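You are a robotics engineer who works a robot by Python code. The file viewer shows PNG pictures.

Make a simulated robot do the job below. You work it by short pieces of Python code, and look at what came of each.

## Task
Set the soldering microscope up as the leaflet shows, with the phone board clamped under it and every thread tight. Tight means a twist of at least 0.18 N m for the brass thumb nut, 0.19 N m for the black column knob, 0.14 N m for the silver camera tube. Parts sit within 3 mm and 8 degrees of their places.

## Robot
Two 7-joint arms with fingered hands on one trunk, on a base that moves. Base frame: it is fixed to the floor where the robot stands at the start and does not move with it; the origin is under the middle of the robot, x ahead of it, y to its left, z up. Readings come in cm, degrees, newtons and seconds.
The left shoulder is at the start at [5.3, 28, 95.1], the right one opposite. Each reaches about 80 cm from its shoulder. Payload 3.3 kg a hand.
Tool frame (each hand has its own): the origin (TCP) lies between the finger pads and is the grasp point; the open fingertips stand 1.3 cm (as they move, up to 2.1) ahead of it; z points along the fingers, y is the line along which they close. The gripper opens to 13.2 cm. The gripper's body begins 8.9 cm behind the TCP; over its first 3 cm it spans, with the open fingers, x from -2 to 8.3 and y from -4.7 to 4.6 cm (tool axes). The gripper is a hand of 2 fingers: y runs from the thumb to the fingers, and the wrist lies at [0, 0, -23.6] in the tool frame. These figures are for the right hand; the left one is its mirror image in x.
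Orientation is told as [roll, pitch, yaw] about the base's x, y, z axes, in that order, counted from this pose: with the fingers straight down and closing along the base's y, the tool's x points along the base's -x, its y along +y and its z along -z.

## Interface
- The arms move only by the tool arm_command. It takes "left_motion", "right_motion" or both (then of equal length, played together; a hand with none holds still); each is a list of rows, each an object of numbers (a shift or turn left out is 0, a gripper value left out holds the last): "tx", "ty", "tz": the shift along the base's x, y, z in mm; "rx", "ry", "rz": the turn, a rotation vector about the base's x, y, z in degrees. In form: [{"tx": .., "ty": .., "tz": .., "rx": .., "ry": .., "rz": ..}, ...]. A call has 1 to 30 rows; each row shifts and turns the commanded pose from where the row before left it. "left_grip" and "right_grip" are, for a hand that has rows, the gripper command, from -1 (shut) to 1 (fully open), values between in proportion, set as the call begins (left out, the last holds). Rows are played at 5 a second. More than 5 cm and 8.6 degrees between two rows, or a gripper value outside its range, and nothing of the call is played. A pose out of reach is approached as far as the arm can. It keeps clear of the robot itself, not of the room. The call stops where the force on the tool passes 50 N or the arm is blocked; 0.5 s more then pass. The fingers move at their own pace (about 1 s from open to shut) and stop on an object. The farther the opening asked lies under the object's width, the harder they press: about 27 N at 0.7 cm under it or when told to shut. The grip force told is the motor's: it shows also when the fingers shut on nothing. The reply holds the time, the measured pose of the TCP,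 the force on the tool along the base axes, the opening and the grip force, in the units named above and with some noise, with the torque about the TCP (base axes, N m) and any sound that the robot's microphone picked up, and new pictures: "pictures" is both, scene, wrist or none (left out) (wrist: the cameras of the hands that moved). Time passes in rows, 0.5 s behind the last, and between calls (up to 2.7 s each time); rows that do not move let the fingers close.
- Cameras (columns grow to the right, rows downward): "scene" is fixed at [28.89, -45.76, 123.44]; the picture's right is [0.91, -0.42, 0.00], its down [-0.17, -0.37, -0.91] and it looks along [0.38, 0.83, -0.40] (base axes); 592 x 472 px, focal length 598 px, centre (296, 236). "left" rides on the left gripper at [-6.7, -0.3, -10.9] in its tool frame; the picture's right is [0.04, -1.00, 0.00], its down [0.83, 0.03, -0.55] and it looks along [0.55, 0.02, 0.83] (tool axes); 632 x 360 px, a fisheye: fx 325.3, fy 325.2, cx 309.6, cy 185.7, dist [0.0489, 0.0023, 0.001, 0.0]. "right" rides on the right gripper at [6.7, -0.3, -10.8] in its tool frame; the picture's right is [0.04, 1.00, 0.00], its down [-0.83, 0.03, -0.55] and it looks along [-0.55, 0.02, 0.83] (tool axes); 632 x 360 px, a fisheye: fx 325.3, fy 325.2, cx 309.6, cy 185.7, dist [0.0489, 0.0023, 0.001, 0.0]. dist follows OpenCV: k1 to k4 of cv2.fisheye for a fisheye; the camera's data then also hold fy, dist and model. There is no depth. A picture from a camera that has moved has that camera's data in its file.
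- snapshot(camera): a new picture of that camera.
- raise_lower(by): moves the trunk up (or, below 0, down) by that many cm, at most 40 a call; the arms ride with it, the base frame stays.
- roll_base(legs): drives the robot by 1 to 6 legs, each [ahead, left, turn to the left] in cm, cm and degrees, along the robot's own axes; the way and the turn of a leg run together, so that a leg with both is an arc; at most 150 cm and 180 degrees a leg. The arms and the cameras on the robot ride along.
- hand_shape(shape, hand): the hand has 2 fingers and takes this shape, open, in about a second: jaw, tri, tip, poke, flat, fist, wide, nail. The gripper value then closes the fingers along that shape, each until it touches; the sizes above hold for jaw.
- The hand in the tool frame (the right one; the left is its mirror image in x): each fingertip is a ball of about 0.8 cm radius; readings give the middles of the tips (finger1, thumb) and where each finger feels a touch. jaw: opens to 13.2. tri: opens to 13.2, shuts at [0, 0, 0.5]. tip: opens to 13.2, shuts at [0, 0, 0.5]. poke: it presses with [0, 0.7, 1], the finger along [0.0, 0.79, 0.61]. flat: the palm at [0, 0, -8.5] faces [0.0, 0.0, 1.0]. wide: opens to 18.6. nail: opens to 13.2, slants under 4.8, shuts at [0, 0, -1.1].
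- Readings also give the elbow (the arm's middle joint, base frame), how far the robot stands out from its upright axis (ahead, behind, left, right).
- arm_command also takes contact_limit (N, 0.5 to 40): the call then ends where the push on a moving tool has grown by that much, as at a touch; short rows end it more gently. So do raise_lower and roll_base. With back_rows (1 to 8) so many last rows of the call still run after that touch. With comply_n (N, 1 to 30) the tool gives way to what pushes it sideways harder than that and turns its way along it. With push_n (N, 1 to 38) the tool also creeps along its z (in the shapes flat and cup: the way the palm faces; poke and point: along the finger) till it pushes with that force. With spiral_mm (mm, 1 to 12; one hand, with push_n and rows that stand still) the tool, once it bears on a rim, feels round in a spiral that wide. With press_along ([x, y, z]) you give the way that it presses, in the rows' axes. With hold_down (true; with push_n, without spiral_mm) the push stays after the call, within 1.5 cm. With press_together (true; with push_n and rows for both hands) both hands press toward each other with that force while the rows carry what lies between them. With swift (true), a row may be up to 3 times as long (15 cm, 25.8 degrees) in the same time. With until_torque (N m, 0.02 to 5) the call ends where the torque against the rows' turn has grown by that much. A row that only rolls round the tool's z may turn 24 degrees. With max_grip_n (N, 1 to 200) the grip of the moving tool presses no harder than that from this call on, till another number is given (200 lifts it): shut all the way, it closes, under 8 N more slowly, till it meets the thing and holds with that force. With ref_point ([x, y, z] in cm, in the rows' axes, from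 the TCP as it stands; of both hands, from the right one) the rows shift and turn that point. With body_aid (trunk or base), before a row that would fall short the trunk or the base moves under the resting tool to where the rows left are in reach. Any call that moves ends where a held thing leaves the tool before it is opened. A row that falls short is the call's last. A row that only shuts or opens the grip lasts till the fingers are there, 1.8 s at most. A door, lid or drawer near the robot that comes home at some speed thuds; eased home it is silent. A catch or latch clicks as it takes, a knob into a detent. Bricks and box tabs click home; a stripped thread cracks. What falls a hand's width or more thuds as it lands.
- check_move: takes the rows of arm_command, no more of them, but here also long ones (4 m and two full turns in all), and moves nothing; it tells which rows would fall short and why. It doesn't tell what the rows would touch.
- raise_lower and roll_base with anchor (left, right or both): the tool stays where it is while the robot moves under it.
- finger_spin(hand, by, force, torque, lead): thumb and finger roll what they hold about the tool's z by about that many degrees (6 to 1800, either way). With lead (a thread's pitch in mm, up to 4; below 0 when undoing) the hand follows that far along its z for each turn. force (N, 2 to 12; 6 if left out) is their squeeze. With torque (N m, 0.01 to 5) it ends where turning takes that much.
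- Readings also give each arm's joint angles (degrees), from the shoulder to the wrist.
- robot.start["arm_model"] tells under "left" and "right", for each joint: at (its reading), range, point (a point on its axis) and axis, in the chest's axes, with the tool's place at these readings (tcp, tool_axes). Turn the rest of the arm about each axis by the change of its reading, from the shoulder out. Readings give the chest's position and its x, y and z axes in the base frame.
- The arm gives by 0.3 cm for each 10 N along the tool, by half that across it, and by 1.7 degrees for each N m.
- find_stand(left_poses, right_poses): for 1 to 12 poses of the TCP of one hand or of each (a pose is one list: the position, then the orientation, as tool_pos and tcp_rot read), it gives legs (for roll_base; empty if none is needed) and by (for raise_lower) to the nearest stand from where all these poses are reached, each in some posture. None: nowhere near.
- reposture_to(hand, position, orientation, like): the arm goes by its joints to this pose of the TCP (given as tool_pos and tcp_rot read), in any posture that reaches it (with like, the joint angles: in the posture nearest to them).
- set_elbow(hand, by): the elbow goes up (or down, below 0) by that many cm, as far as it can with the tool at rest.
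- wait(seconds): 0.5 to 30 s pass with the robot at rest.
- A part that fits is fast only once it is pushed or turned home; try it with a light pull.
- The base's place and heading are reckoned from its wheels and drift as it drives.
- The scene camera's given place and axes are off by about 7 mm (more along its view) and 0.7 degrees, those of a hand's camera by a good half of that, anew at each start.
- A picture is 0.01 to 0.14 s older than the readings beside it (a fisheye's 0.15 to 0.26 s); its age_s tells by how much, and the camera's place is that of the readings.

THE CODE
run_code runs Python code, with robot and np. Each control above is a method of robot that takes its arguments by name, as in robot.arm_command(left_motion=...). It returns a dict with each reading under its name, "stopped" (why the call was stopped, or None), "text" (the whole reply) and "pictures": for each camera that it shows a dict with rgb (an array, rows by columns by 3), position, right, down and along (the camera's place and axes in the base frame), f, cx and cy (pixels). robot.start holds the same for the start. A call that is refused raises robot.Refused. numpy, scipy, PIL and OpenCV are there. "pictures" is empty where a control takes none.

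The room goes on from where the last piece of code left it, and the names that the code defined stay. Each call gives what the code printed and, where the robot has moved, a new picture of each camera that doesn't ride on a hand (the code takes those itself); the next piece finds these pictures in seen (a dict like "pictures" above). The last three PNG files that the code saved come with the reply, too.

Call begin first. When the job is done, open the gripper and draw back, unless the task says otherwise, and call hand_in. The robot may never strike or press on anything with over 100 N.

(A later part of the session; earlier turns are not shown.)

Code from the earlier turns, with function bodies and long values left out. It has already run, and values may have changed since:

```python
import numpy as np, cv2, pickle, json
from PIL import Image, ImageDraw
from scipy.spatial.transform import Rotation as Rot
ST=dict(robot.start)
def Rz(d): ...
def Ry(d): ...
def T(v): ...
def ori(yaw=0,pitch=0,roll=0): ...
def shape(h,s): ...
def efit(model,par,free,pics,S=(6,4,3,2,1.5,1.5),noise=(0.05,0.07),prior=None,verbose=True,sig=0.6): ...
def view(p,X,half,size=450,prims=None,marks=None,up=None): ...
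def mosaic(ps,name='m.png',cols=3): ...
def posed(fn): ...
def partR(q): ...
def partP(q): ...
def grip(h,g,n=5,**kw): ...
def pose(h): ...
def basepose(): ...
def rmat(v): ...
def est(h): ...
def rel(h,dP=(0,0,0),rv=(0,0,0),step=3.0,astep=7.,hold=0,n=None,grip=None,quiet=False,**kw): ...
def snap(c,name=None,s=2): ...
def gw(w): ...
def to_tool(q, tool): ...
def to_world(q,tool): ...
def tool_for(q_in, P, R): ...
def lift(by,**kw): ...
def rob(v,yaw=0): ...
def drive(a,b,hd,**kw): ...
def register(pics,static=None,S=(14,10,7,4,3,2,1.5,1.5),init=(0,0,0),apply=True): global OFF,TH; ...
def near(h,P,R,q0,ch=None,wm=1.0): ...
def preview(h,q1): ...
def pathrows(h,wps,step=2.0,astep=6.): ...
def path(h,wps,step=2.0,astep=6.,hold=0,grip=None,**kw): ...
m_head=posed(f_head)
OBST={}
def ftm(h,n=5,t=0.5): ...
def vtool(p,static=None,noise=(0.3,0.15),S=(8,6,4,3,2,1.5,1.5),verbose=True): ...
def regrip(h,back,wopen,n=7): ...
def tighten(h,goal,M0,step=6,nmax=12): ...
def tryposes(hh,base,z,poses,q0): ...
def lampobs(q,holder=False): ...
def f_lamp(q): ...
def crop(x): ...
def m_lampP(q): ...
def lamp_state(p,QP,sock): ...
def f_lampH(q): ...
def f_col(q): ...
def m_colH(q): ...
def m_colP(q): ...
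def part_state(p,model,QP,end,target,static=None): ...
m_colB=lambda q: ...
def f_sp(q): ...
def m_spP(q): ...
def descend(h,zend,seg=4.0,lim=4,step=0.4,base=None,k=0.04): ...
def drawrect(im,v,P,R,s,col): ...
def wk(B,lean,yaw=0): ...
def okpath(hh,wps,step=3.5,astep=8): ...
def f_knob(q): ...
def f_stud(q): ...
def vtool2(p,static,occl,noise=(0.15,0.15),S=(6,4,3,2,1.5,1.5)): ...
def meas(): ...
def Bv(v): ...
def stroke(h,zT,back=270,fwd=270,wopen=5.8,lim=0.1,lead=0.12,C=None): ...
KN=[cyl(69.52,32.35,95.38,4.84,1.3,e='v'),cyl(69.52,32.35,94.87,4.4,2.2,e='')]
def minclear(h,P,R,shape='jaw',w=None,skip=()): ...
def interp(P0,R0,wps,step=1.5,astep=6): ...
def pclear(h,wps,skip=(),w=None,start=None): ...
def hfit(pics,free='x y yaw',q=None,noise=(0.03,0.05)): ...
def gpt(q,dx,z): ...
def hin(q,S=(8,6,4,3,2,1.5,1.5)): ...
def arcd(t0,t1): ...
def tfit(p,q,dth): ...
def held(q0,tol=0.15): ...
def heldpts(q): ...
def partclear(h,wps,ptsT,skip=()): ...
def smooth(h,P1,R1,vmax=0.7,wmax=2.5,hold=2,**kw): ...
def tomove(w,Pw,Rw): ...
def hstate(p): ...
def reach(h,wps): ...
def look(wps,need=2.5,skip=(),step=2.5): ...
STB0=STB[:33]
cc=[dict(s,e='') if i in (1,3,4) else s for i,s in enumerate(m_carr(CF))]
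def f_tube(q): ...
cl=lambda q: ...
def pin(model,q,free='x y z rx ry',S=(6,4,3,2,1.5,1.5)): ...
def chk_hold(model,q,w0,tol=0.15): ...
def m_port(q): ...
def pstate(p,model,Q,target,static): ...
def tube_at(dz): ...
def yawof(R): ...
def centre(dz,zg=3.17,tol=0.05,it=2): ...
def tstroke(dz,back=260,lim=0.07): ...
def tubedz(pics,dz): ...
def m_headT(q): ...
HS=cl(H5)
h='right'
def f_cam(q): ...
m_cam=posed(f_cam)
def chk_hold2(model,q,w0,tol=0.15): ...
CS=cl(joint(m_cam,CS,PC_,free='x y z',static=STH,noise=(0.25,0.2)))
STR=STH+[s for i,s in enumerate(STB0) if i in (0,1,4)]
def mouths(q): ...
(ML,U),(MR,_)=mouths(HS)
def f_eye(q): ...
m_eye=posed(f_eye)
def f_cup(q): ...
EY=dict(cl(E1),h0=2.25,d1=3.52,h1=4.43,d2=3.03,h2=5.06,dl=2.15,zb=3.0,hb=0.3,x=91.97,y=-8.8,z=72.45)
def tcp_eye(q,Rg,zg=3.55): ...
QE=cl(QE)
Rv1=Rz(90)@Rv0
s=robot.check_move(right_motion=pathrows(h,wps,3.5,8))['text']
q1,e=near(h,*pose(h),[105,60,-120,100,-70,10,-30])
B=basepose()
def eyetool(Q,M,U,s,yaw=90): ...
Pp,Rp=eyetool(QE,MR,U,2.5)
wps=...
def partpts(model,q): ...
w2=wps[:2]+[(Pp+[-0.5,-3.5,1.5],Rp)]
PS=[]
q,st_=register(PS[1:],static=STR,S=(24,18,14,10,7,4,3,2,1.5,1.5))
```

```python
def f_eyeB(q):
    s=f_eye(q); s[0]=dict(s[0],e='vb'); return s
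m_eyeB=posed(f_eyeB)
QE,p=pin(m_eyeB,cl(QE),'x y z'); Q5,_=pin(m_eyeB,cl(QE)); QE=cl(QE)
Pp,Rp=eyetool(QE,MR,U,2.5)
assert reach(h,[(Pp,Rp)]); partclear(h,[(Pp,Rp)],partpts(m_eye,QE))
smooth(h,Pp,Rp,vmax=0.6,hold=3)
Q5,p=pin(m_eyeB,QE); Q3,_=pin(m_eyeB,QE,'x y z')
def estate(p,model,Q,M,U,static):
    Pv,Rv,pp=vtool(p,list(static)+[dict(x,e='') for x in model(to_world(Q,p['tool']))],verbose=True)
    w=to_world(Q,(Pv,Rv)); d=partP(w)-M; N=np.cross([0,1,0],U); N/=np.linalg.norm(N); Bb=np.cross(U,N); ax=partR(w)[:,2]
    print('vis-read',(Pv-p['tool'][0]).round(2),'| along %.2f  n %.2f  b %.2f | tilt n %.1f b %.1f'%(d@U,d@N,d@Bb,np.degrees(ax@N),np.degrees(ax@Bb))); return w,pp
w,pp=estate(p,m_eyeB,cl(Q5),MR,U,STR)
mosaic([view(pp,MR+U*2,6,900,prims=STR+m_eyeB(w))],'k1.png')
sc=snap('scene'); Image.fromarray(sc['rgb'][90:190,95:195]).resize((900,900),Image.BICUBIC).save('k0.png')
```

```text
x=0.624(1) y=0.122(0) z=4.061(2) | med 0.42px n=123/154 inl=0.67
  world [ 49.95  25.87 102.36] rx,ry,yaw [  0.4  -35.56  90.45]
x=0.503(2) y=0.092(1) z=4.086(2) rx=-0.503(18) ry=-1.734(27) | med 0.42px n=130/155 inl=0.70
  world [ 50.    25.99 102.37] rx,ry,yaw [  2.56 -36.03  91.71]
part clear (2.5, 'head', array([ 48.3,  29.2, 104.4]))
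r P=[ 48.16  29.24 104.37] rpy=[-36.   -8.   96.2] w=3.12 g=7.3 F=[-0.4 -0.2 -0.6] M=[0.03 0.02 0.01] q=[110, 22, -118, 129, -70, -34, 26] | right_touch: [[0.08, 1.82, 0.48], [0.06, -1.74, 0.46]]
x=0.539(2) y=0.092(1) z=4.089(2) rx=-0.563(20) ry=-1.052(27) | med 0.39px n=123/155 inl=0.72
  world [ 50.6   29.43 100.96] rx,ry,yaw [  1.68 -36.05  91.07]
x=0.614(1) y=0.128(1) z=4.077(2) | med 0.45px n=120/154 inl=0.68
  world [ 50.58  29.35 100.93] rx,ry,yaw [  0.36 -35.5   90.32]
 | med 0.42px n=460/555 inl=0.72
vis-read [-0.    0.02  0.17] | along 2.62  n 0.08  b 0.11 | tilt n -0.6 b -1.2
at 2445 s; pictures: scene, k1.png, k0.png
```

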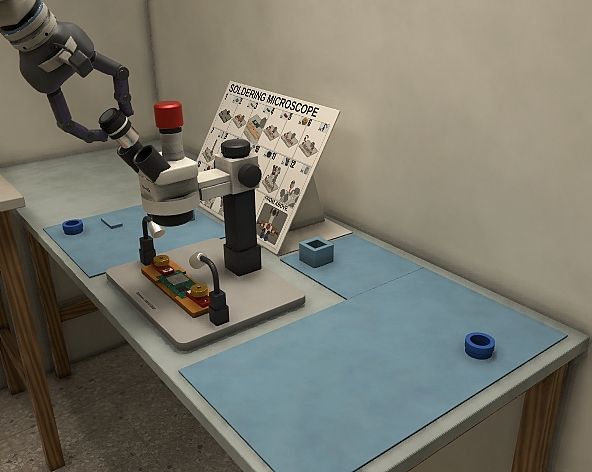

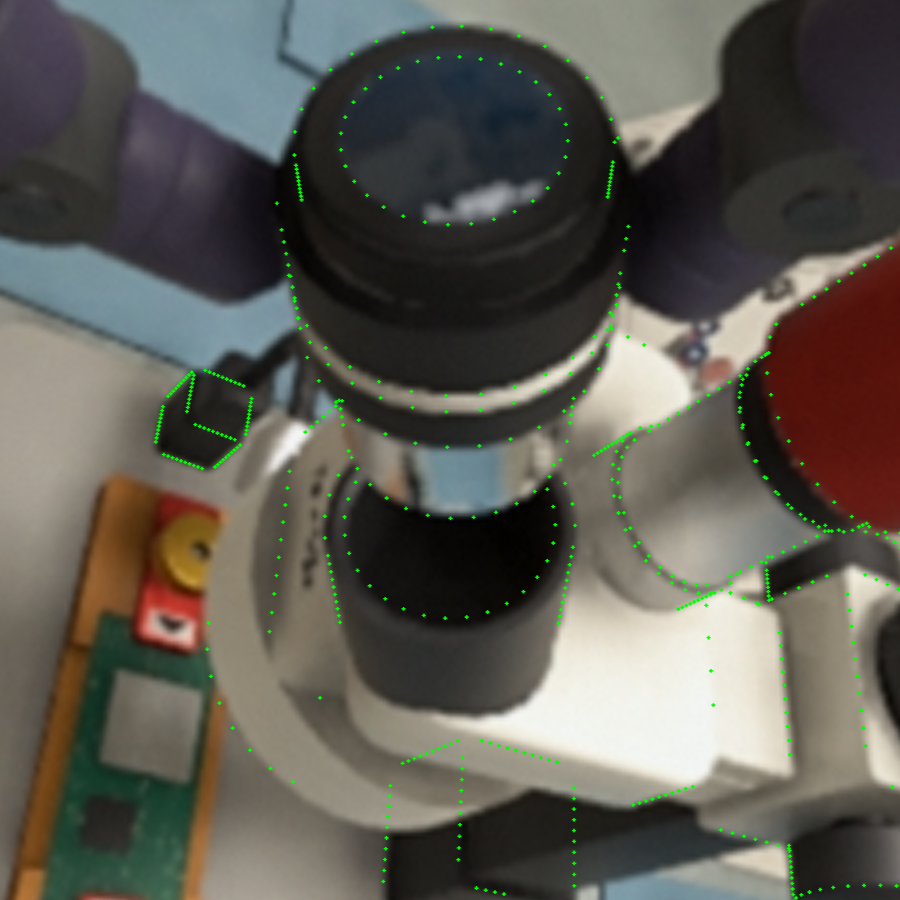

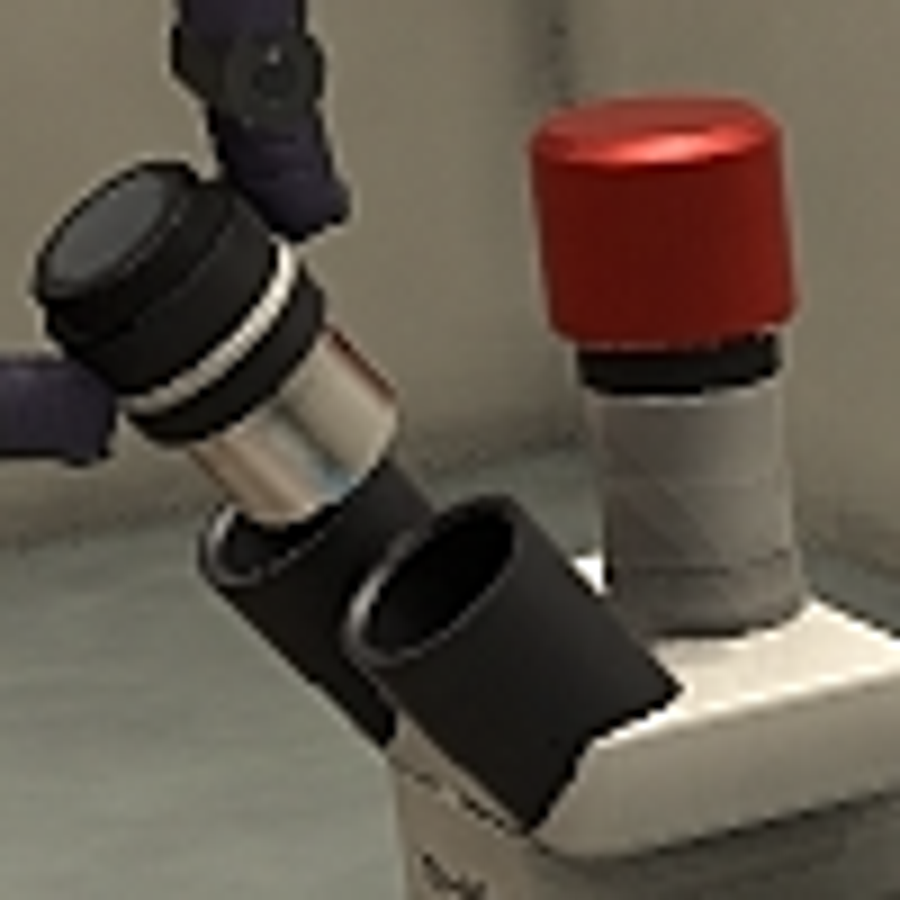

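```python
NN=np.cross([0,1,0],U); NN/=np.linalg.norm(NN); BB=np.cross(U,NN)
QE=dict(cl(Q3),x=0.59,y=0.11)
w,pp=estate(p,m_eyeB,QE,MR,U,STR); d=partP(w)-MR
rel(h,-(d-U*0.45),step=0.3,hold=3)
Q5,p=pin(m_eyeB,QE); w,pp=estate(p,m_eyeB,QE,MR,U,STR); d=partP(w)-MR
mosaic([view(pp,MR+U*1,4,700,prims=STR+m_eyeB(w))],'k1.png')
sc=snap('scene'); Image.fromarray(sc['rgb'][90:190,95:195]).resize((900,900),Image.BICUBIC).save('k0.png')
```

```text
| med 0.42px n=460/555 inl=0.72
vis-read [-0.    0.02  0.17] | along 2.62  n 0.06  b 0.06 | tilt n 0.0 b -0.1
r P=[ 49.57  29.2  102.49] rpy=[-36.   -8.   96.2] w=3.12 g=6.6 F=[ 0.2 -0.2 -0.8] M=[0.   0.01 0.  ] q=[107, 23, -119, 125, -67, -37, 20] | right_touch: [[-0.07, 1.75, 0.54], [0.01, -1.74, 0.54]]
x=0.608(2) y=0.090(1) z=4.049(2) rx=-0.448(21) ry=-0.320(29) | med 0.37px n=127/154 inl=0.66
  world [51.84 29.31 99.15] rx,ry,yaw [  0.77 -35.94  90.59]
 | med 0.37px n=430/544 inl=0.74
vis-read [ 0.01 -0.01  0.18] | along 0.40  n 0.03  b -0.03 | tilt n -0.1 b -0.1
at 2447 s; pictures: scene, k1.png, k0.png
```

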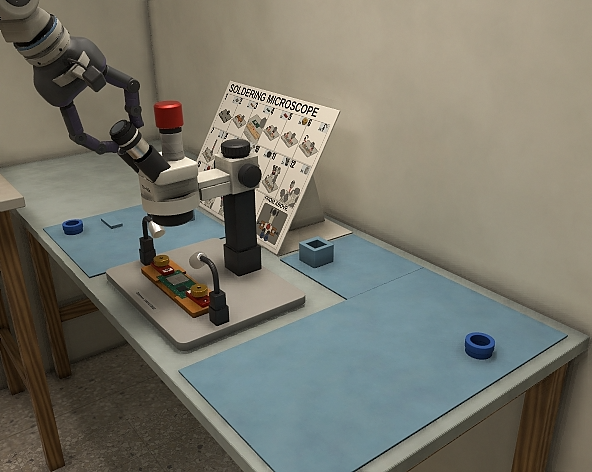

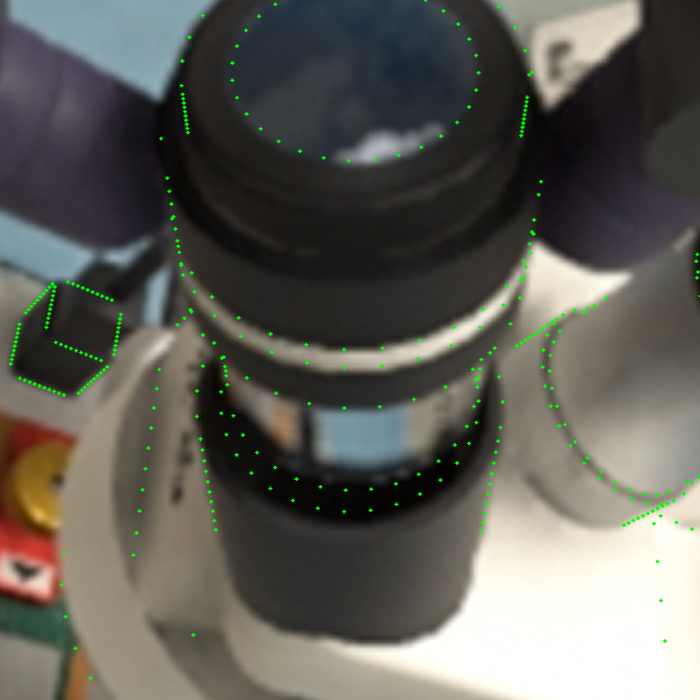

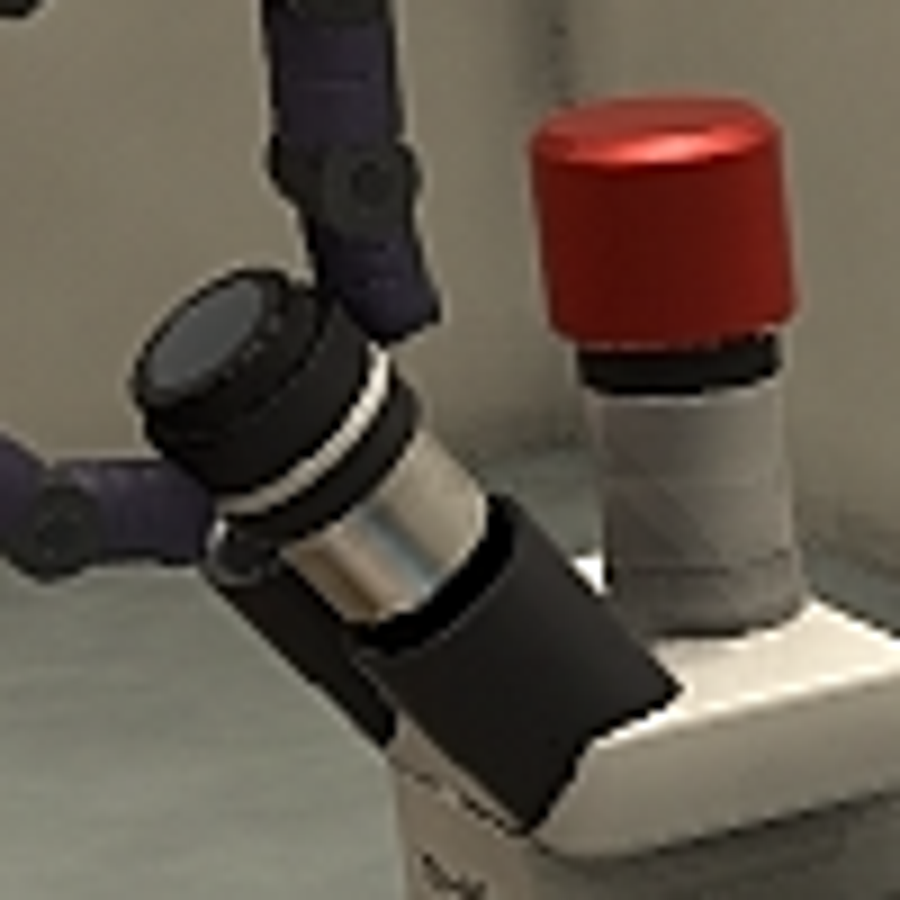

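```python
def slide(h,U,legs,lim=2.5,F0=np.zeros(3)):
    for d in legs:
        r=rel(h,-U*d,n=max(2,int(np.ceil(d/0.12))),contact_limit=lim,quiet=True); st=r['stopped']
        r2=rel(h,n=1,hold=2,quiet=True); F,M,_=ftm(h,1); F=(F+T(r2[h+'_mean force']))/2-F0; Fs=F-U*(F@U)
        print(pose(h)[0],'Faxial %.1f'%(F@U),'side',Fs.round(1),'stop' if st else '')
        if np.linalg.norm(Fs)>1.0: rel(h,np.clip(Fs*0.04,-0.1,0.1),n=1,quiet=True)
        if st: return st
st=slide(h,U,[0.9,0.9,1.1])
Q5,p=pin(m_eye,QE); w,pp=estate(p,m_eye,cl(Q5),MR,U,STR)
sc=snap('scene'); Image.fromarray(sc['rgb'][90:190,95:195]).resize((900,900),Image.BICUBIC).save('k0.png')
```

```text
[ 49.88  29.28 101.77] Faxial -0.5 side [-0.2 -0.3 -0.2] 
[ 50.36  29.3  101.16] Faxial -0.5 side [ 0.1 -0.2  0.1] 
[ 51.01  29.34 100.45] Faxial -0.3 side [-0.9 -1.5 -0.6] stop
x=0.897(4) y=0.128(3) z=3.841(3) rx=-0.047(36) ry=3.032(47) | med 0.58px n=118/134 inl=0.60
  world [53.19 29.09 97.16] rx,ry,yaw [ -3.26 -35.46  88.29]
 | med 0.38px n=439/528 inl=0.73
vis-read [-0.04 -0.01  0.16] | along -1.95  n 0.00  b -0.29 | tilt n -0.1 b 2.8
at 2458 s; pictures: scene, k0.png
```

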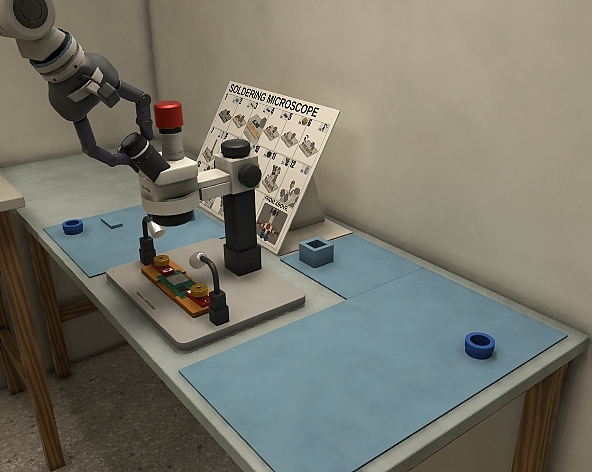

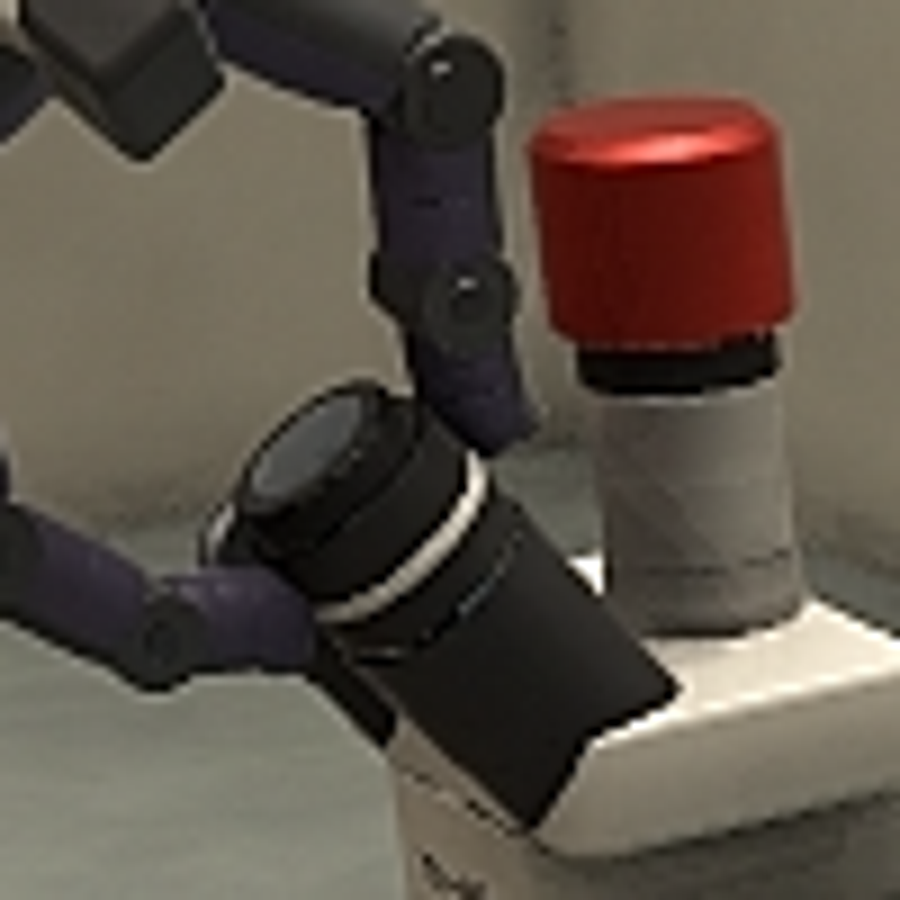

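```python
def presshome(h,U,goal=3,n=8,step=0.07):
    for i in range(n):
        F,M,_=ftm(h,2); Fs=F-U*(F@U); print(pose(h)[0],'Faxial %.1f'%(F@U),'side',Fs.round(1))
        if F@U>goal: return True
        rel(h,-U*step+np.clip(Fs*0.03,-0.06,0.06),n=1,hold=2,quiet=True)
print(presshome(h,U))
sc=snap('scene'); Image.fromarray(sc['rgb'][90:190,95:195]).resize((900,900),Image.BICUBIC).save('k0.png')
rel(h,U*0.08,n=1)
grip(h,gw(4.8),5)
def eye_at(M,s=-2.25):
    R=m_head(HS)[5]['R']; P=M+U*s; return dict(EY,x=P[0],y=P[1],z=P[2],R0=R,rx=0,ry=0,yaw=0)
ER=eye_at(MR); OBST['eyeR']=m_eye(ER); print([s['c'].round(2) for s in OBST['eyeR']])
P,R=est(h); wps=[(P+U*5,R)]; pclear(h,wps)
path(h,wps,step=0.6,hold=2,contact_limit=3)
p=snap(h); mosaic([view(p,MR+U*1,5,700,prims=STR+m_eye(ER))],'k1.png')
```

```text
[ 50.99  29.32 100.41] Faxial 0.3 side [-0.1 -1.1 -0.1]
[ 50.97  29.25 100.44] Faxial 1.0 side [ 0.3 -1.   0.2]
[ 50.97  29.25 100.44] Faxial 1.0 side [-0.  -0.7 -0. ]
[ 51.    29.2  100.43] Faxial 2.0 side [-0.5 -0.2 -0.4]
[ 51.01  29.19 100.4 ] Faxial 3.6 side [-0.3 -0.1 -0.2]
True
r P=[ 50.98  29.2  100.41] rpy=[-36.1  -8.   96.3] w=3.15 g=7.0 F=[-1.2 -1.1  1.2] M=[-0.01 -0.04  0.02] q=[103, 25, -120, 120, -62, -39, 11] | right_touch: [[0.0, 1.88, 0.55], [0.05, -1.74, 0.56]]
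r P=[ 50.99  29.07 100.26] rpy=[-36.1  -8.   96.3] w=4.79 g=0.0 F=[-0.3 -0.1  0.6] M=[ 0.    0.01 -0.01] q=[102, 25, -120, 120, -62, -39, 12]
[array([53.38, 29.37, 97.1 ]), array([52.07, 29.36, 98.93]), array([ 50.81,  29.35, 100.7 ]), array([ 50.44,  29.34, 101.21]), array([51.64, 29.35, 99.54])]
min clear (0.6, 'eyeR', [0, -3, 0]) at [ 50.3  29.2 101.4]
r P=[ 48.25  29.15 104.32] rpy=[-36.1  -8.   96.3] w=4.79 g=0.1 F=[-0.4 -0.1 -0.1] M=[-0.01 -0.01  0.  ] q=[110, 22, -117, 129, -72, -34, 26]
at 2470 s; pictures: scene, k0.png, k1.png
```

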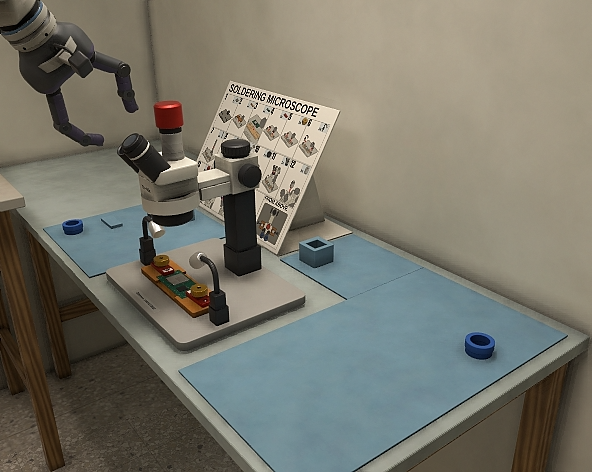

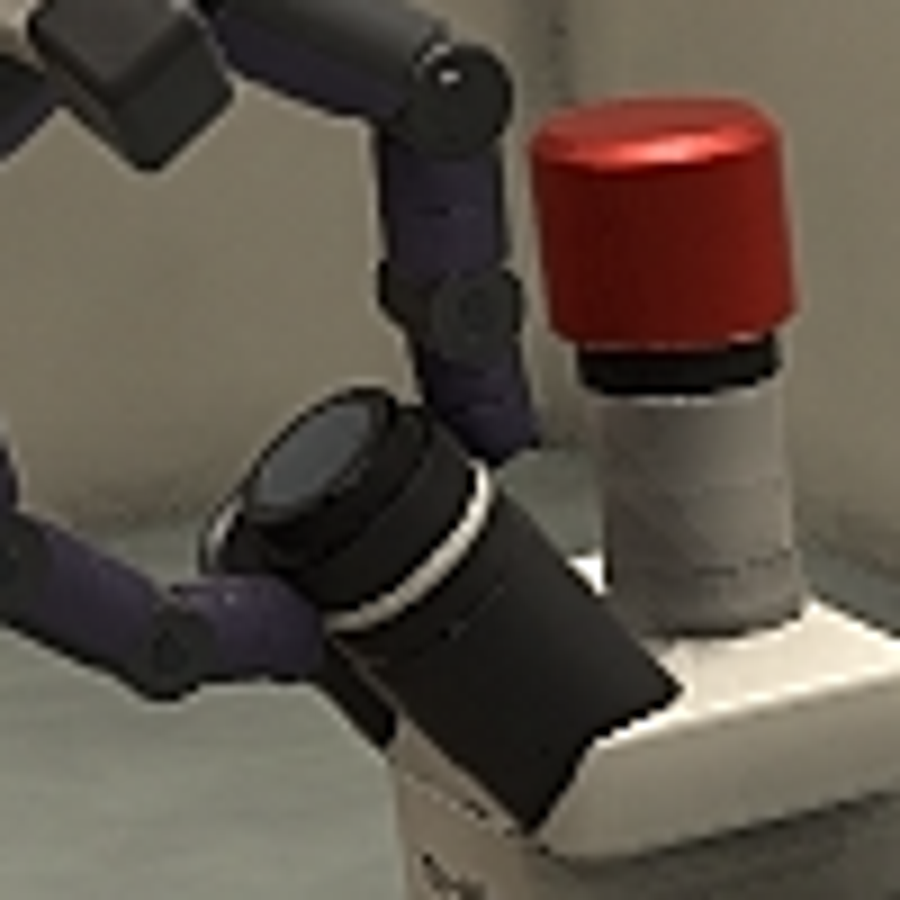

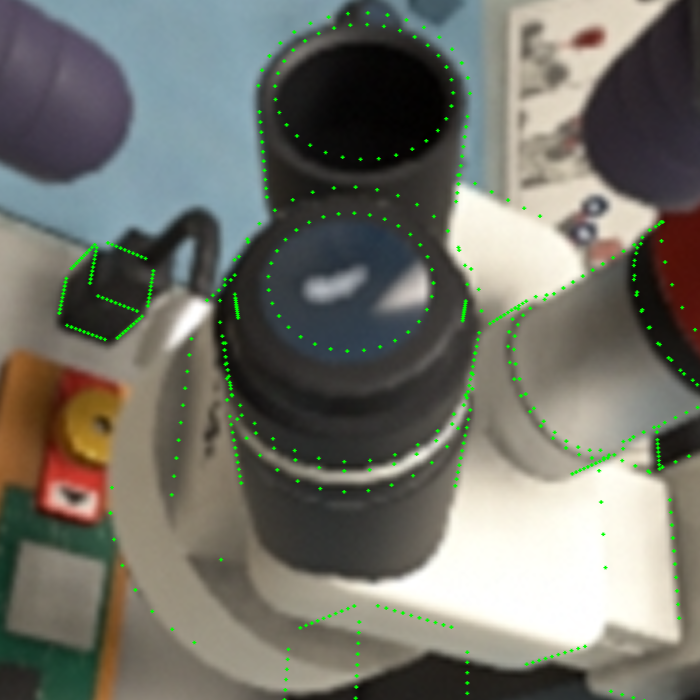

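```python
STH=cc+KN+m_headT(HS)+m_cam(CS)+m_eye(ER); STR=STH+[s for i,s in enumerate(STB0) if i in (0,1,4)]
P_,R_=rob([33,-24,112],30)
look([([46,22,108],ori(80,-20)),(P_,R_)],need=1.5)
drive(9,28,-14,turnfirst=True)
h='left'
shape(h,'tip'); grip(h,gw(5.2),4)
print(pose(h)[0])
PS=[look([([50,42,110],ori(150))]),look([([56,41,108],ori(90))]),look([([60,45,106],ori(70))])]
q,st_=register(PS,static=STR)
mosaic([view(p,[56,32.35,97],10,500,prims=st_) for p in q['_pics']],'k1.png')
```

```text
min clear (3.6, 'eyeR', [0, -3, 0]) at [ 47.8  27.9 105. ]
r P=[ 39.91  21.58 111.94] rpy=[ 0.3 -0.2 44.1] w=4.8 g=0.1 F=[-0.  -0.1  0. ] M=[0.   0.   0.01] q=[129, 35, -113, 122, -73, 26, 56]
l P=[ 45.48  41.58 110.89] rpy=[ -0.3   0.2 165.4] w=11.59 g=0.0 F=[-0.4  0.2 -0.6] M=[-0.   -0.01  0.01] q=[117, 33, -97, 124, -84, 22, 90]
r P=[ 35.    -3.24 111.91] rpy=[ 0.3 -0.3 15.6] w=4.8 g=0.1 F=[ 0.3 -0.6  0. ] M=[ 0.03 -0.01  0.  ] q=[129, 35, -113, 123, -73, 26, 56]
base [  8.92  28.31 -13.95] [37.3, 30.6, 47.7, 49.3]
l P=[ 45.52  41.57 110.88] rpy=[ -0.3   0.1 165.4] w=13.13 g=0.1 F=[-0.5 -0.2  0.3] M=[0.03 0.   0.01] q=[117, 33, -97, 124, -84, 22, 90]
[[0.01, 7.44, 0.53], [-0.04, -7.35, 0.51]]
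l P=[ 45.52  41.57 110.88] rpy=[ -0.3   0.1 165.4] w=5.14 g=0.0 F=[-0.1  0.2  0.1] M=[-0.01  0.02  0.03] q=[117, 33, -97, 124, -84, 22, 90]
[ 45.52  41.57 110.88]
min clear (10.1, 'red', [0, 3, 0]) at [ 50.  42. 110.]
l P=[ 50.02  42.09 110.12] rpy=[ -0.1   0.2 150.1] w=5.13 g=0.1 F=[0.5 0.  0. ] M=[0.   0.02 0.01] q=[123, 31, -113, 113, -74, 23, 64]
min clear (6.5, 'red', [0, -3, 0]) at [ 56.  41. 108.]
l P=[ 56.07  40.96 107.97] rpy=[ 0.1  0.2 89.9] w=5.13 g=0.1 F=[ 0.5  0.1 -0. ] M=[-0.   -0.02  0.02] q=[123, 23, -127, 95, -64, 27, -7]
min clear (7.1, 'red', [0, -3, 0]) at [ 57.   42.  107.5]
l P=[ 60.05  44.92 105.88] rpy=[ 0.1  0.1 69.9] w=5.13 g=0.3 F=[0.4 0.4 0.1] M=[-0.   -0.01 -0.02] q=[119, 26, -131, 86, -64, 28, -39]
x=-0.055(3) y=-0.271(3) z=-0.055(2) yaw=0.434(5) | med 0.42px n=1808/2070 inl=0.73
TH 13.887203761372723 OFF [-0.57  0.57  0.  ] base [  8.94  28.96 -14.39]
at 2485 s; pictures: scene, k1.png
```

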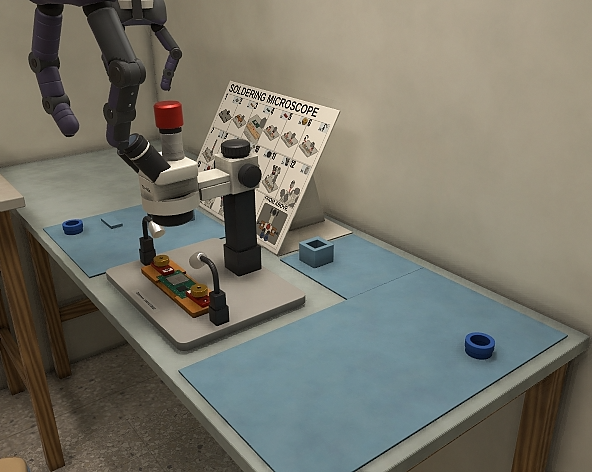

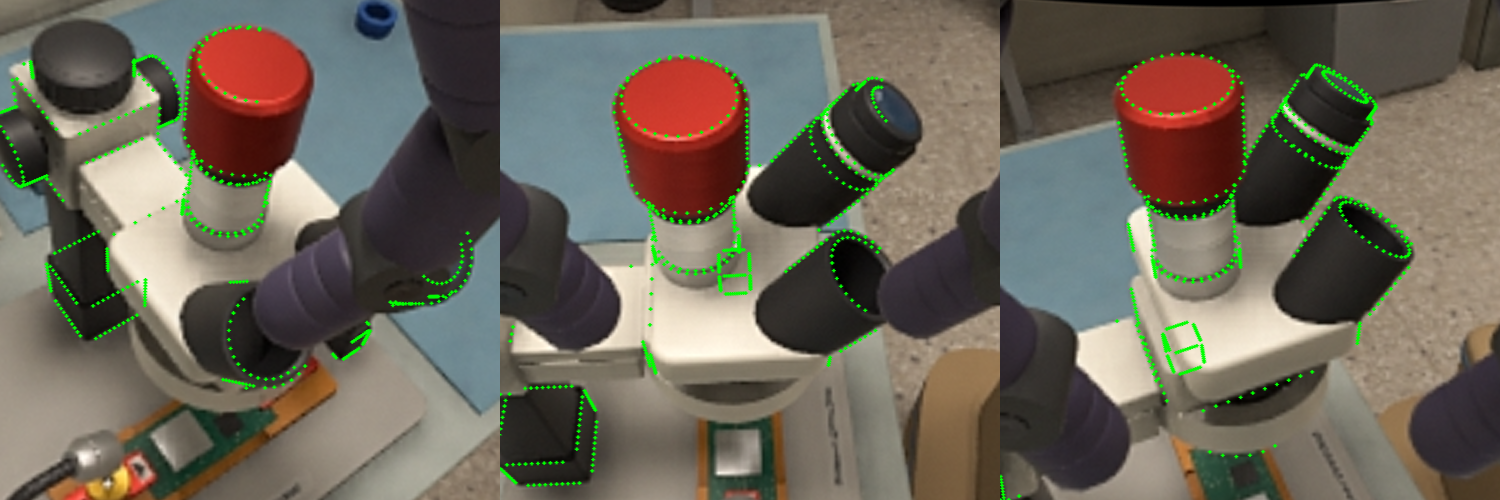

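```python
Rg=ori(180,-10); EY2=dict(EY,x=67.71,y=64.07,z=72.4); OBST['eye2']=m_eye(EY2)
look([([60,56,104],ori(130)),([60,60,104],Rg)])
lift(-15)
p0=look([(tcp_eye(EY2,Rg)+[0,0,8],Rg)],need=2)
p1=look([(tcp_eye(EY2,Rg)+[0,0,3],Rg)],need=0.5,step=1.5)
T1=efit(m_eye,EY2,'x y z',[p0,p1],S=(14,10,8,6,4,3,2,1.5,1.5),noise=(0.03,0.05))
p2=look([(tcp_eye(T1,Rg),Rg)],need=0.3,step=0.8)
T2=efit(m_eye,cl(T1),'x y z',[p2],S=(6,4,3,2,1.5,1.5),noise=None)
print('want',tcp_eye(T2,Rg),'is',p2['tool'][0],pose(h)[0])
mosaic([view(p2,partP(T2)+[0,0,3],4,700,prims=m_eye(T2))],'k1.png')
```

```text
min clear (11.2, 'red', [0, -3, 0]) at [ 60.2  46.2 105.7]
l P=[ 60.02  60.03 104.09] rpy=[   0.     9.9 -180. ] w=5.13 g=0.0 F=[-0.1  0.  -0.1] M=[-0.03 -0.04  0.  ] q=[118, 58, -122, 102, -74, 4, 56]
l P=[59.76 60.1  89.16] rpy=[   0.1    9.8 -180. ] w=5.13 g=0.0 F=[-0.7 -0.  -0.4] M=[-0.01 -0.01  0.01] q=[106, 62, -101, 102, -84, -2, 54]
r P=[35.   -2.75 96.89] rpy=[ 0.3 -0.2 15.2] w=4.8 g=0.1 F=[-0.2  0.   0. ] M=[-0.04 -0.04 -0.02] q=[122, 37, -100, 123, -84, 24, 56]
chest [ 10.21  28.61 116.09] [-44.0, 32.0]
min clear (5.9, 'eye2', [0, 3, 0]) at [67.6 64.1 84.4]
l P=[67.94 64.11 84.5 ] rpy=[  0.1   9.8 179.9] w=5.13 g=0.0 F=[ 0.4  0.2 -0.1] M=[0.   0.02 0.01] q=[103, 52, -114, 70, -69, 6, 34]
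min clear (1.5, 'eye2', [0, 3, 0]) at [67.6 64.1 79.4]
l P=[67.67 64.05 79.28] rpy=[   0.1    9.8 -180. ] w=5.13 g=0.1 F=[ 0.3  0.1 -0.4] M=[-0.02 -0.01  0.01] q=[95, 51, -114, 68, -62, 4, 34]
x=67.389(3) y=63.986(2) z=72.490(3) | med 0.35px n=275/294 inl=0.85
min clear (0.7, 'eye2', [0, -3, 0]) at [67.3 64.  76.5]
l P=[67.17 63.94 76.39] rpy=[  -0.3   10.1 -180. ] w=5.13 g=0.1 F=[ 0.2 -0.2  0. ] M=[-0.01  0.01  0.03] q=[91, 51, -114, 68, -58, 2, 34]
x=67.312(2) y=64.047(0) z=72.466(2) | med 0.32px n=129/141 inl=0.84
want [67.23 64.05 76.49] is [67.17 63.95 76.41] [67.17 63.94 76.39]
at 2498 s; pictures: scene, k1.png
```

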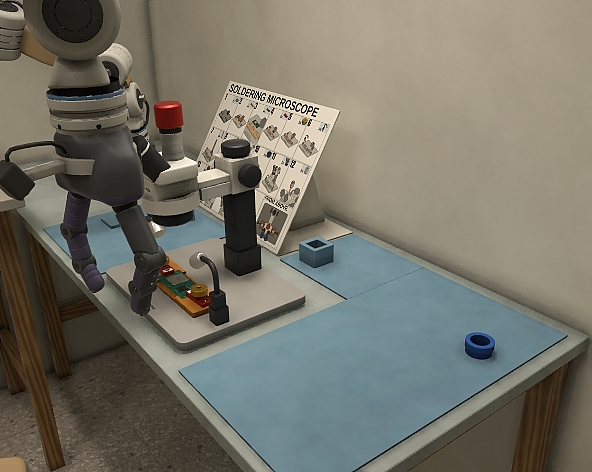

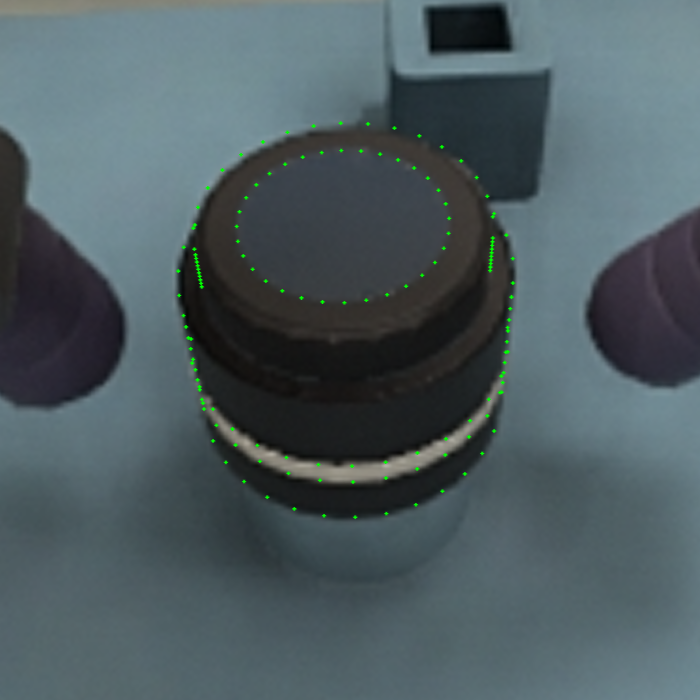

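```python
rel(h,[0.06,0.11,0.16],n=1,hold=2)
p2=snap(h); T2=efit(m_eye,cl(T2),'x y z',[p2],S=(6,4,3,2,1.5,1.5),noise=None); print('want',tcp_eye(T2,Rg),'is',p2['tool'][0])
QE0=to_tool(cl(T2),p2['tool']); print(partP(QE0))
assert abs(QE0['y'])<0.15 and abs(abs(QE0['x'])-0.62)<0.15
grip(h,gw(3.9),3); grip(h,-1,7,max_grip_n=7)
QE,p=pin(m_eye,QE0,'x y z'); QE=cl(QE); W0=ST[h+'_gripper_width']
rel(h,[0,0,0.8],n=4,hold=2); _,p=chk_hold(m_eye,QE,W0); Q5,_=pin(m_eye,QE)
rel(h,[0,0,1.5],n=4,hold=2); _,p=chk_hold(m_eye,QE,W0); Q5,_=pin(m_eye,QE)
mosaic([view(p,est(h)[0]+[0,0,-0.7],4,700,prims=m_eye(to_world(QE,p['tool'])))],'k1.png')
```

```text
l P=[67.26 64.05 76.63] rpy=[  -0.3   10.1 -180. ] w=5.13 g=0.1 F=[-0.1  0.  -0. ] M=[-0.02  0.01  0.01] q=[91, 51, -114, 67, -58, 3, 34]
x=67.355(2) y=63.989(0) z=72.543(2) | med 0.33px n=136/142 inl=0.84
want [67.27 63.99 76.57] is [67.28 64.04 76.63]
[-0.64  0.07  4.04]
l P=[67.27 64.04 76.63] rpy=[  -0.3   10.1 -180. ] w=3.76 g=0.1 F=[ 0.1 -0.1  0.1] M=[-0.01  0.02  0.  ] q=[91, 51, -114, 67, -58, 3, 34]
l P=[67.27 64.04 76.61] rpy=[  -0.3   10.1 -180. ] w=3.04 g=7.3 F=[0.1 0.1 0. ] M=[ 0.01 -0.01  0.02] q=[91, 51, -114, 67, -58, 3, 34] | left_touch: [[-0.06, 1.94, 0.49], [-0.03, -1.68, 0.52]]
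x=-0.621(1) y=0.111(1) z=4.107(3) | med 0.43px n=112/130 inl=0.72
  world [67.39 63.95 72.46] rx,ry,yaw [-0.01 -0.01  0.03]
l P=[67.34 64.17 77.21] rpy=[  -0.3   10.1 -180. ] w=3.04 g=7.1 F=[-0.1  0.  -0.5] M=[ 0.02 -0.    0.02] q=[92, 51, -114, 68, -60, 3, 34] | left_touch: [[0.02, 1.89, 0.45], [0.02, -1.71, 0.51]]
x=-0.615(1) y=0.107(1) z=4.123(3) | med 0.47px n=115/130 inl=0.72
  world [67.43 64.   73.15] rx,ry,yaw [-0.   -0.    0.04]
x=-0.697(3) y=0.030(2) z=4.113(3) rx=1.144(34) ry=1.274(42) | med 0.32px n=117/128 inl=0.75
  world [67.35 64.08 73.11] rx,ry,yaw [1.14 1.28 0.03]
l P=[67.27 64.2  78.86] rpy=[  -0.3   10.1 -180. ] w=3.04 g=7.2 F=[-0.4 -0.1 -1.1] M=[0.01 0.01 0.  ] q=[97, 52, -119, 71, -59, 5, 36] | left_touch: [[-0.01, 1.95, 0.5], [0.01, -1.77, 0.5]]
x=-0.612(1) y=0.109(0) z=4.136(3) | med 0.42px n=116/130 inl=0.77
  world [67.42 64.05 74.67] rx,ry,yaw [-0.01 -0.02  0.04]
x=-0.690(3) y=0.038(2) z=4.128(2) rx=1.074(33) ry=1.250(41) | med 0.27px n=114/128 inl=0.78
  world [67.33 64.12 74.69] rx,ry,yaw [1.06 1.22 0.04]
at 2505 s; pictures: scene, k1.png
```

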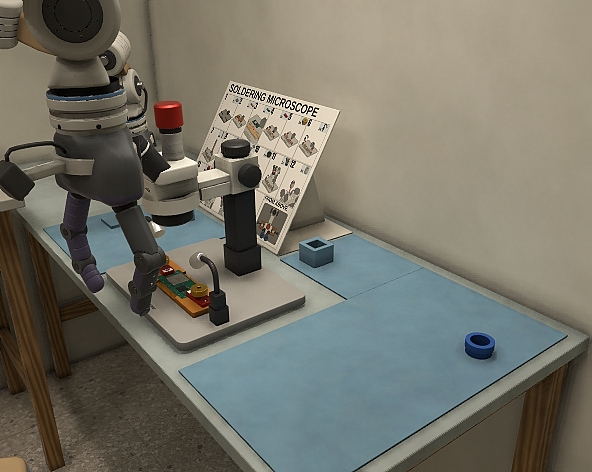

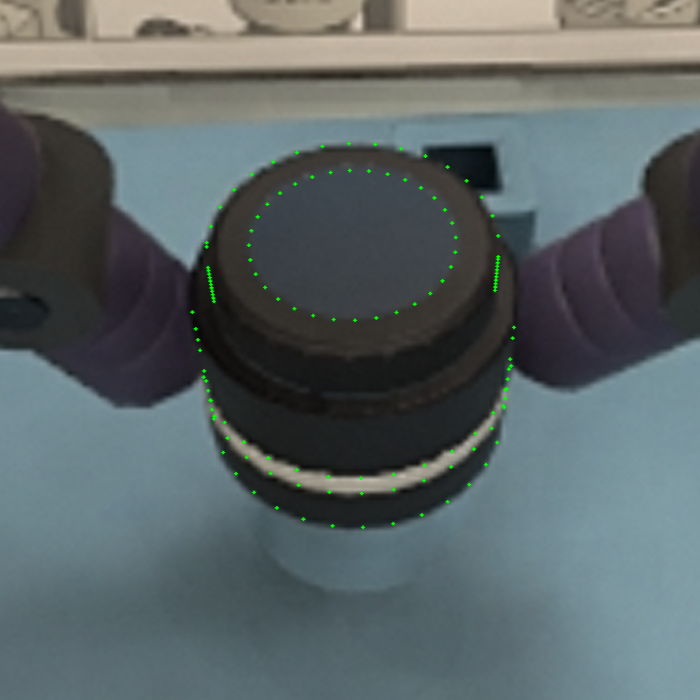

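```python
OBST.pop('eye2',None)
smooth(h,[66,63,83],Rg,vmax=0.8); _,p=chk_hold(m_eye,QE,W0)
Rv1=Rz(-90)@Rg
wps=[([63,58,87],Rz(-45)@Rg),([62,54,88],Rv1)]
assert reach(h,wps); pclear(h,wps); partclear(h,wps,partpts(m_eye,QE))
for P_,R_ in wps: smooth(h,P_,R_,vmax=1.0,wmax=4); _,p=chk_hold(m_eye,QE,W0)
lift(15,contact_limit=15); _,p=chk_hold(m_eye,QE,W0)
B=basepose(); drive(2,B[1]-1,B[2]); _,p=chk_hold(m_eye,QE,W0)
Pp,Rp=eyetool(QE,ML,U,2.5); print(Pp,Rp.round(2))
half=Rot.from_rotvec(0.5*Rot.from_matrix(Rp@Rv1.T).as_rotvec()).as_matrix()@Rv1
wps=[([50,45,105],half),(Pp+[-0.5,3.5,1.5],Rp),(Pp,Rp),eyetool(QE,ML,U,-2.25)]
print(reach(h,wps)); pclear(h,wps); partclear(h,wps[:3],partpts(m_eye,QE))
```

```text
l P=[65.9  62.91 82.97] rpy=[   0.2    9.9 -180. ] w=3.04 g=7.0 F=[-0.1 -0.2 -1. ] M=[-0.01  0.01  0.02] q=[103, 54, -116, 79, -66, 4, 40] | left_touch: [[0.03, 1.9, 0.54], [0.02, -1.66, 0.49]]
x=-0.621(1) y=0.110(1) z=4.118(3) | med 0.46px n=117/130 inl=0.74
  world [66.06 62.85 78.82] rx,ry,yaw [-0.38  0.12  0.  ]
min clear (8.6, 'lampL', [0, 2, 0]) at [62. 54. 88.]
part clear (6.93, 'mat', array([65.6, 62.3, 83.5]))
l P=[63.01 57.98 87.08] rpy=[  0.2  10.1 135.2] w=2.98 g=7.2 F=[-0.1  0.3 -1. ] M=[-0.02 -0.05 -0.03] q=[111, 56, -116, 88, -69, 10, 3] | left_touch: [[-0.08, 1.93, 0.52], [-0.04, -1.73, 0.53]]
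x=-0.663(1) y=0.058(0) z=4.049(3) | med 0.48px n=131/133 inl=0.69
  world [63.   57.9  82.94] rx,ry,yaw [ -0.25   0.27 -44.9 ]
l P=[62.13 54.08 87.97] rpy=[ 0.3 10.1 90.4] w=2.98 g=7.1 F=[ 0.2 -0.4 -0.2] M=[ 0.03  0.   -0.03] q=[112, 48, -120, 83, -69, 22, -40] | left_touch: [[0.09, 1.95, 0.46], [0.03, -1.74, 0.56]]
x=-0.658(1) y=0.059(0) z=4.061(2) | med 0.40px n=129/133 inl=0.79
  world [61.99 53.97 83.88] rx,ry,yaw [  0.03   0.43 -89.83]
l P=[ 62.11  53.97 102.99] rpy=[-0.  10.4 89.8] w=2.98 g=6.7 F=[-0.4  0.6  0.3] M=[-0.02 -0.01  0.02] q=[97, 49, -95, 75, -84, 12, -48] | left_touch: [[-0.04, 1.76, 0.47], [0.02, -1.69, 0.58]]
r P=[ 34.97  -2.85 111.9 ] rpy=[ 0.3 -0.2 15.2] w=4.8 g=0.0 F=[ 0.9 -0.3  0.5] M=[ 0.01 -0.01 -0.02] q=[120, 37, -100, 122, -84, 24, 54]
chest [  9.75  28.64 130.73] [-59.0, 17.0]
x=-0.685(1) y=0.061(0) z=3.975(2) | med 0.30px n=128/133 inl=0.78
  world [62.07 53.93 98.98] rx,ry,yaw [ -0.33   0.27 -90.17]
Traceback (most recent call last):
  File "code358", line 7, in <module>
    lift(15,contact_limit=15); _,p=chk_hold(m_eye,QE,W0)
                                   ~~~~~~~~^^^^^^^^^^^^^
  File "code319", line 4, in chk_hold
    assert abs(ST[h+'_gripper_width']-w0)<0.4 and d<tol,('moved',d); return q2,p
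           ^^^^^^^^^^^^^^^^^^^^^^^^^^^^^^^^^^^^^^^^^^^^
AssertionError: ('moved', np.float64(0.15516188709537346))
at 2525 s; pictures: scene
```

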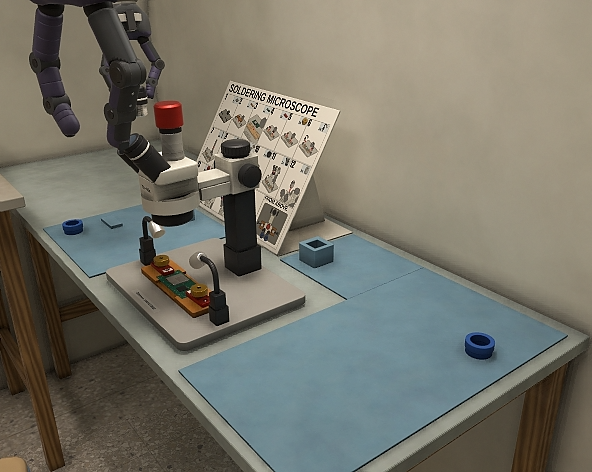

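```python
def chk_hold(model,q,w0,tol=0.15):
    q2,p=pin(model,q,'x y z'); d=partP(q2)-partP(q); ray_=np.array([0.55 if h=='left' else -0.55,0,0.83]); a=d@ray_; l=np.linalg.norm(d-a*ray_)
    assert abs(ST[h+'_gripper_width']-w0)<0.4 and l<tol and abs(a)<0.35,('moved',l,a); return q2,p
QE=dict(QE,x=-0.65,y=0.06,z=4.07)
_,p=chk_hold(m_eye,QE,W0)
B=basepose(); drive(2,B[1]-1,B[2]); _,p=chk_hold(m_eye,QE,W0)
Pp,Rp=eyetool(QE,ML,U,2.5); print(Pp,Rp.round(2))
half=Rot.from_rotvec(0.5*Rot.from_matrix(Rp@Rv1.T).as_rotvec()).as_matrix()@Rv1
wps=[([50,45,105],half),(Pp+[-0.5,3.5,1.5],Rp),(Pp,Rp),eyetool(QE,ML,U,-2.25)]
print(reach(h,wps)); pclear(h,wps); partclear(h,wps[:3],partpts(m_eye,QE))
```

```text
x=-0.683(1) y=0.060(0) z=3.980(2) | med 0.31px n=128/133 inl=0.79
  world [62.09 53.93 98.99] rx,ry,yaw [ -0.33   0.27 -90.17]
l P=[ 55.27  53.16 102.96] rpy=[-0.1 10.1 89.8] w=2.97 g=6.8 F=[ 0.8 -1.4 -0.1] M=[0.03 0.01 0.02] q=[97, 49, -95, 75, -84, 12, -48] | left_touch: [[0.02, 1.78, 0.44], [-0.04, -1.69, 0.46]]
r P=[ 28.27  -3.79 111.88] rpy=[ 0.3 -0.2 15.3] w=4.8 g=0.0 F=[ 0.3 -0.5  0.3] M=[-0.04 -0.02  0.  ] q=[120, 37, -100, 122, -84, 24, 54]
base [  2.47  27.69 -14.59] [51.2, 29.5, 54.4, 49.4]
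x=-0.648(1) y=0.063(0) z=4.083(2) | med 0.45px n=128/132 inl=0.76
  world [55.23 53.09 98.83] rx,ry,yaw [ -0.03   0.18 -90.15]
[ 48.12  35.09 104.28] [[-0.1   0.82  0.57]
 [ 0.98 -0.    0.18]
 [ 0.15  0.58 -0.8 ]]
True
min clear (0.6, 'head', [0, 2, 0]) at [ 50.9  35.1 100.4]
part clear (2.5, 'head', array([ 48.1,  35.1, 104.3]))
at 2527 s; pictures: scene
```

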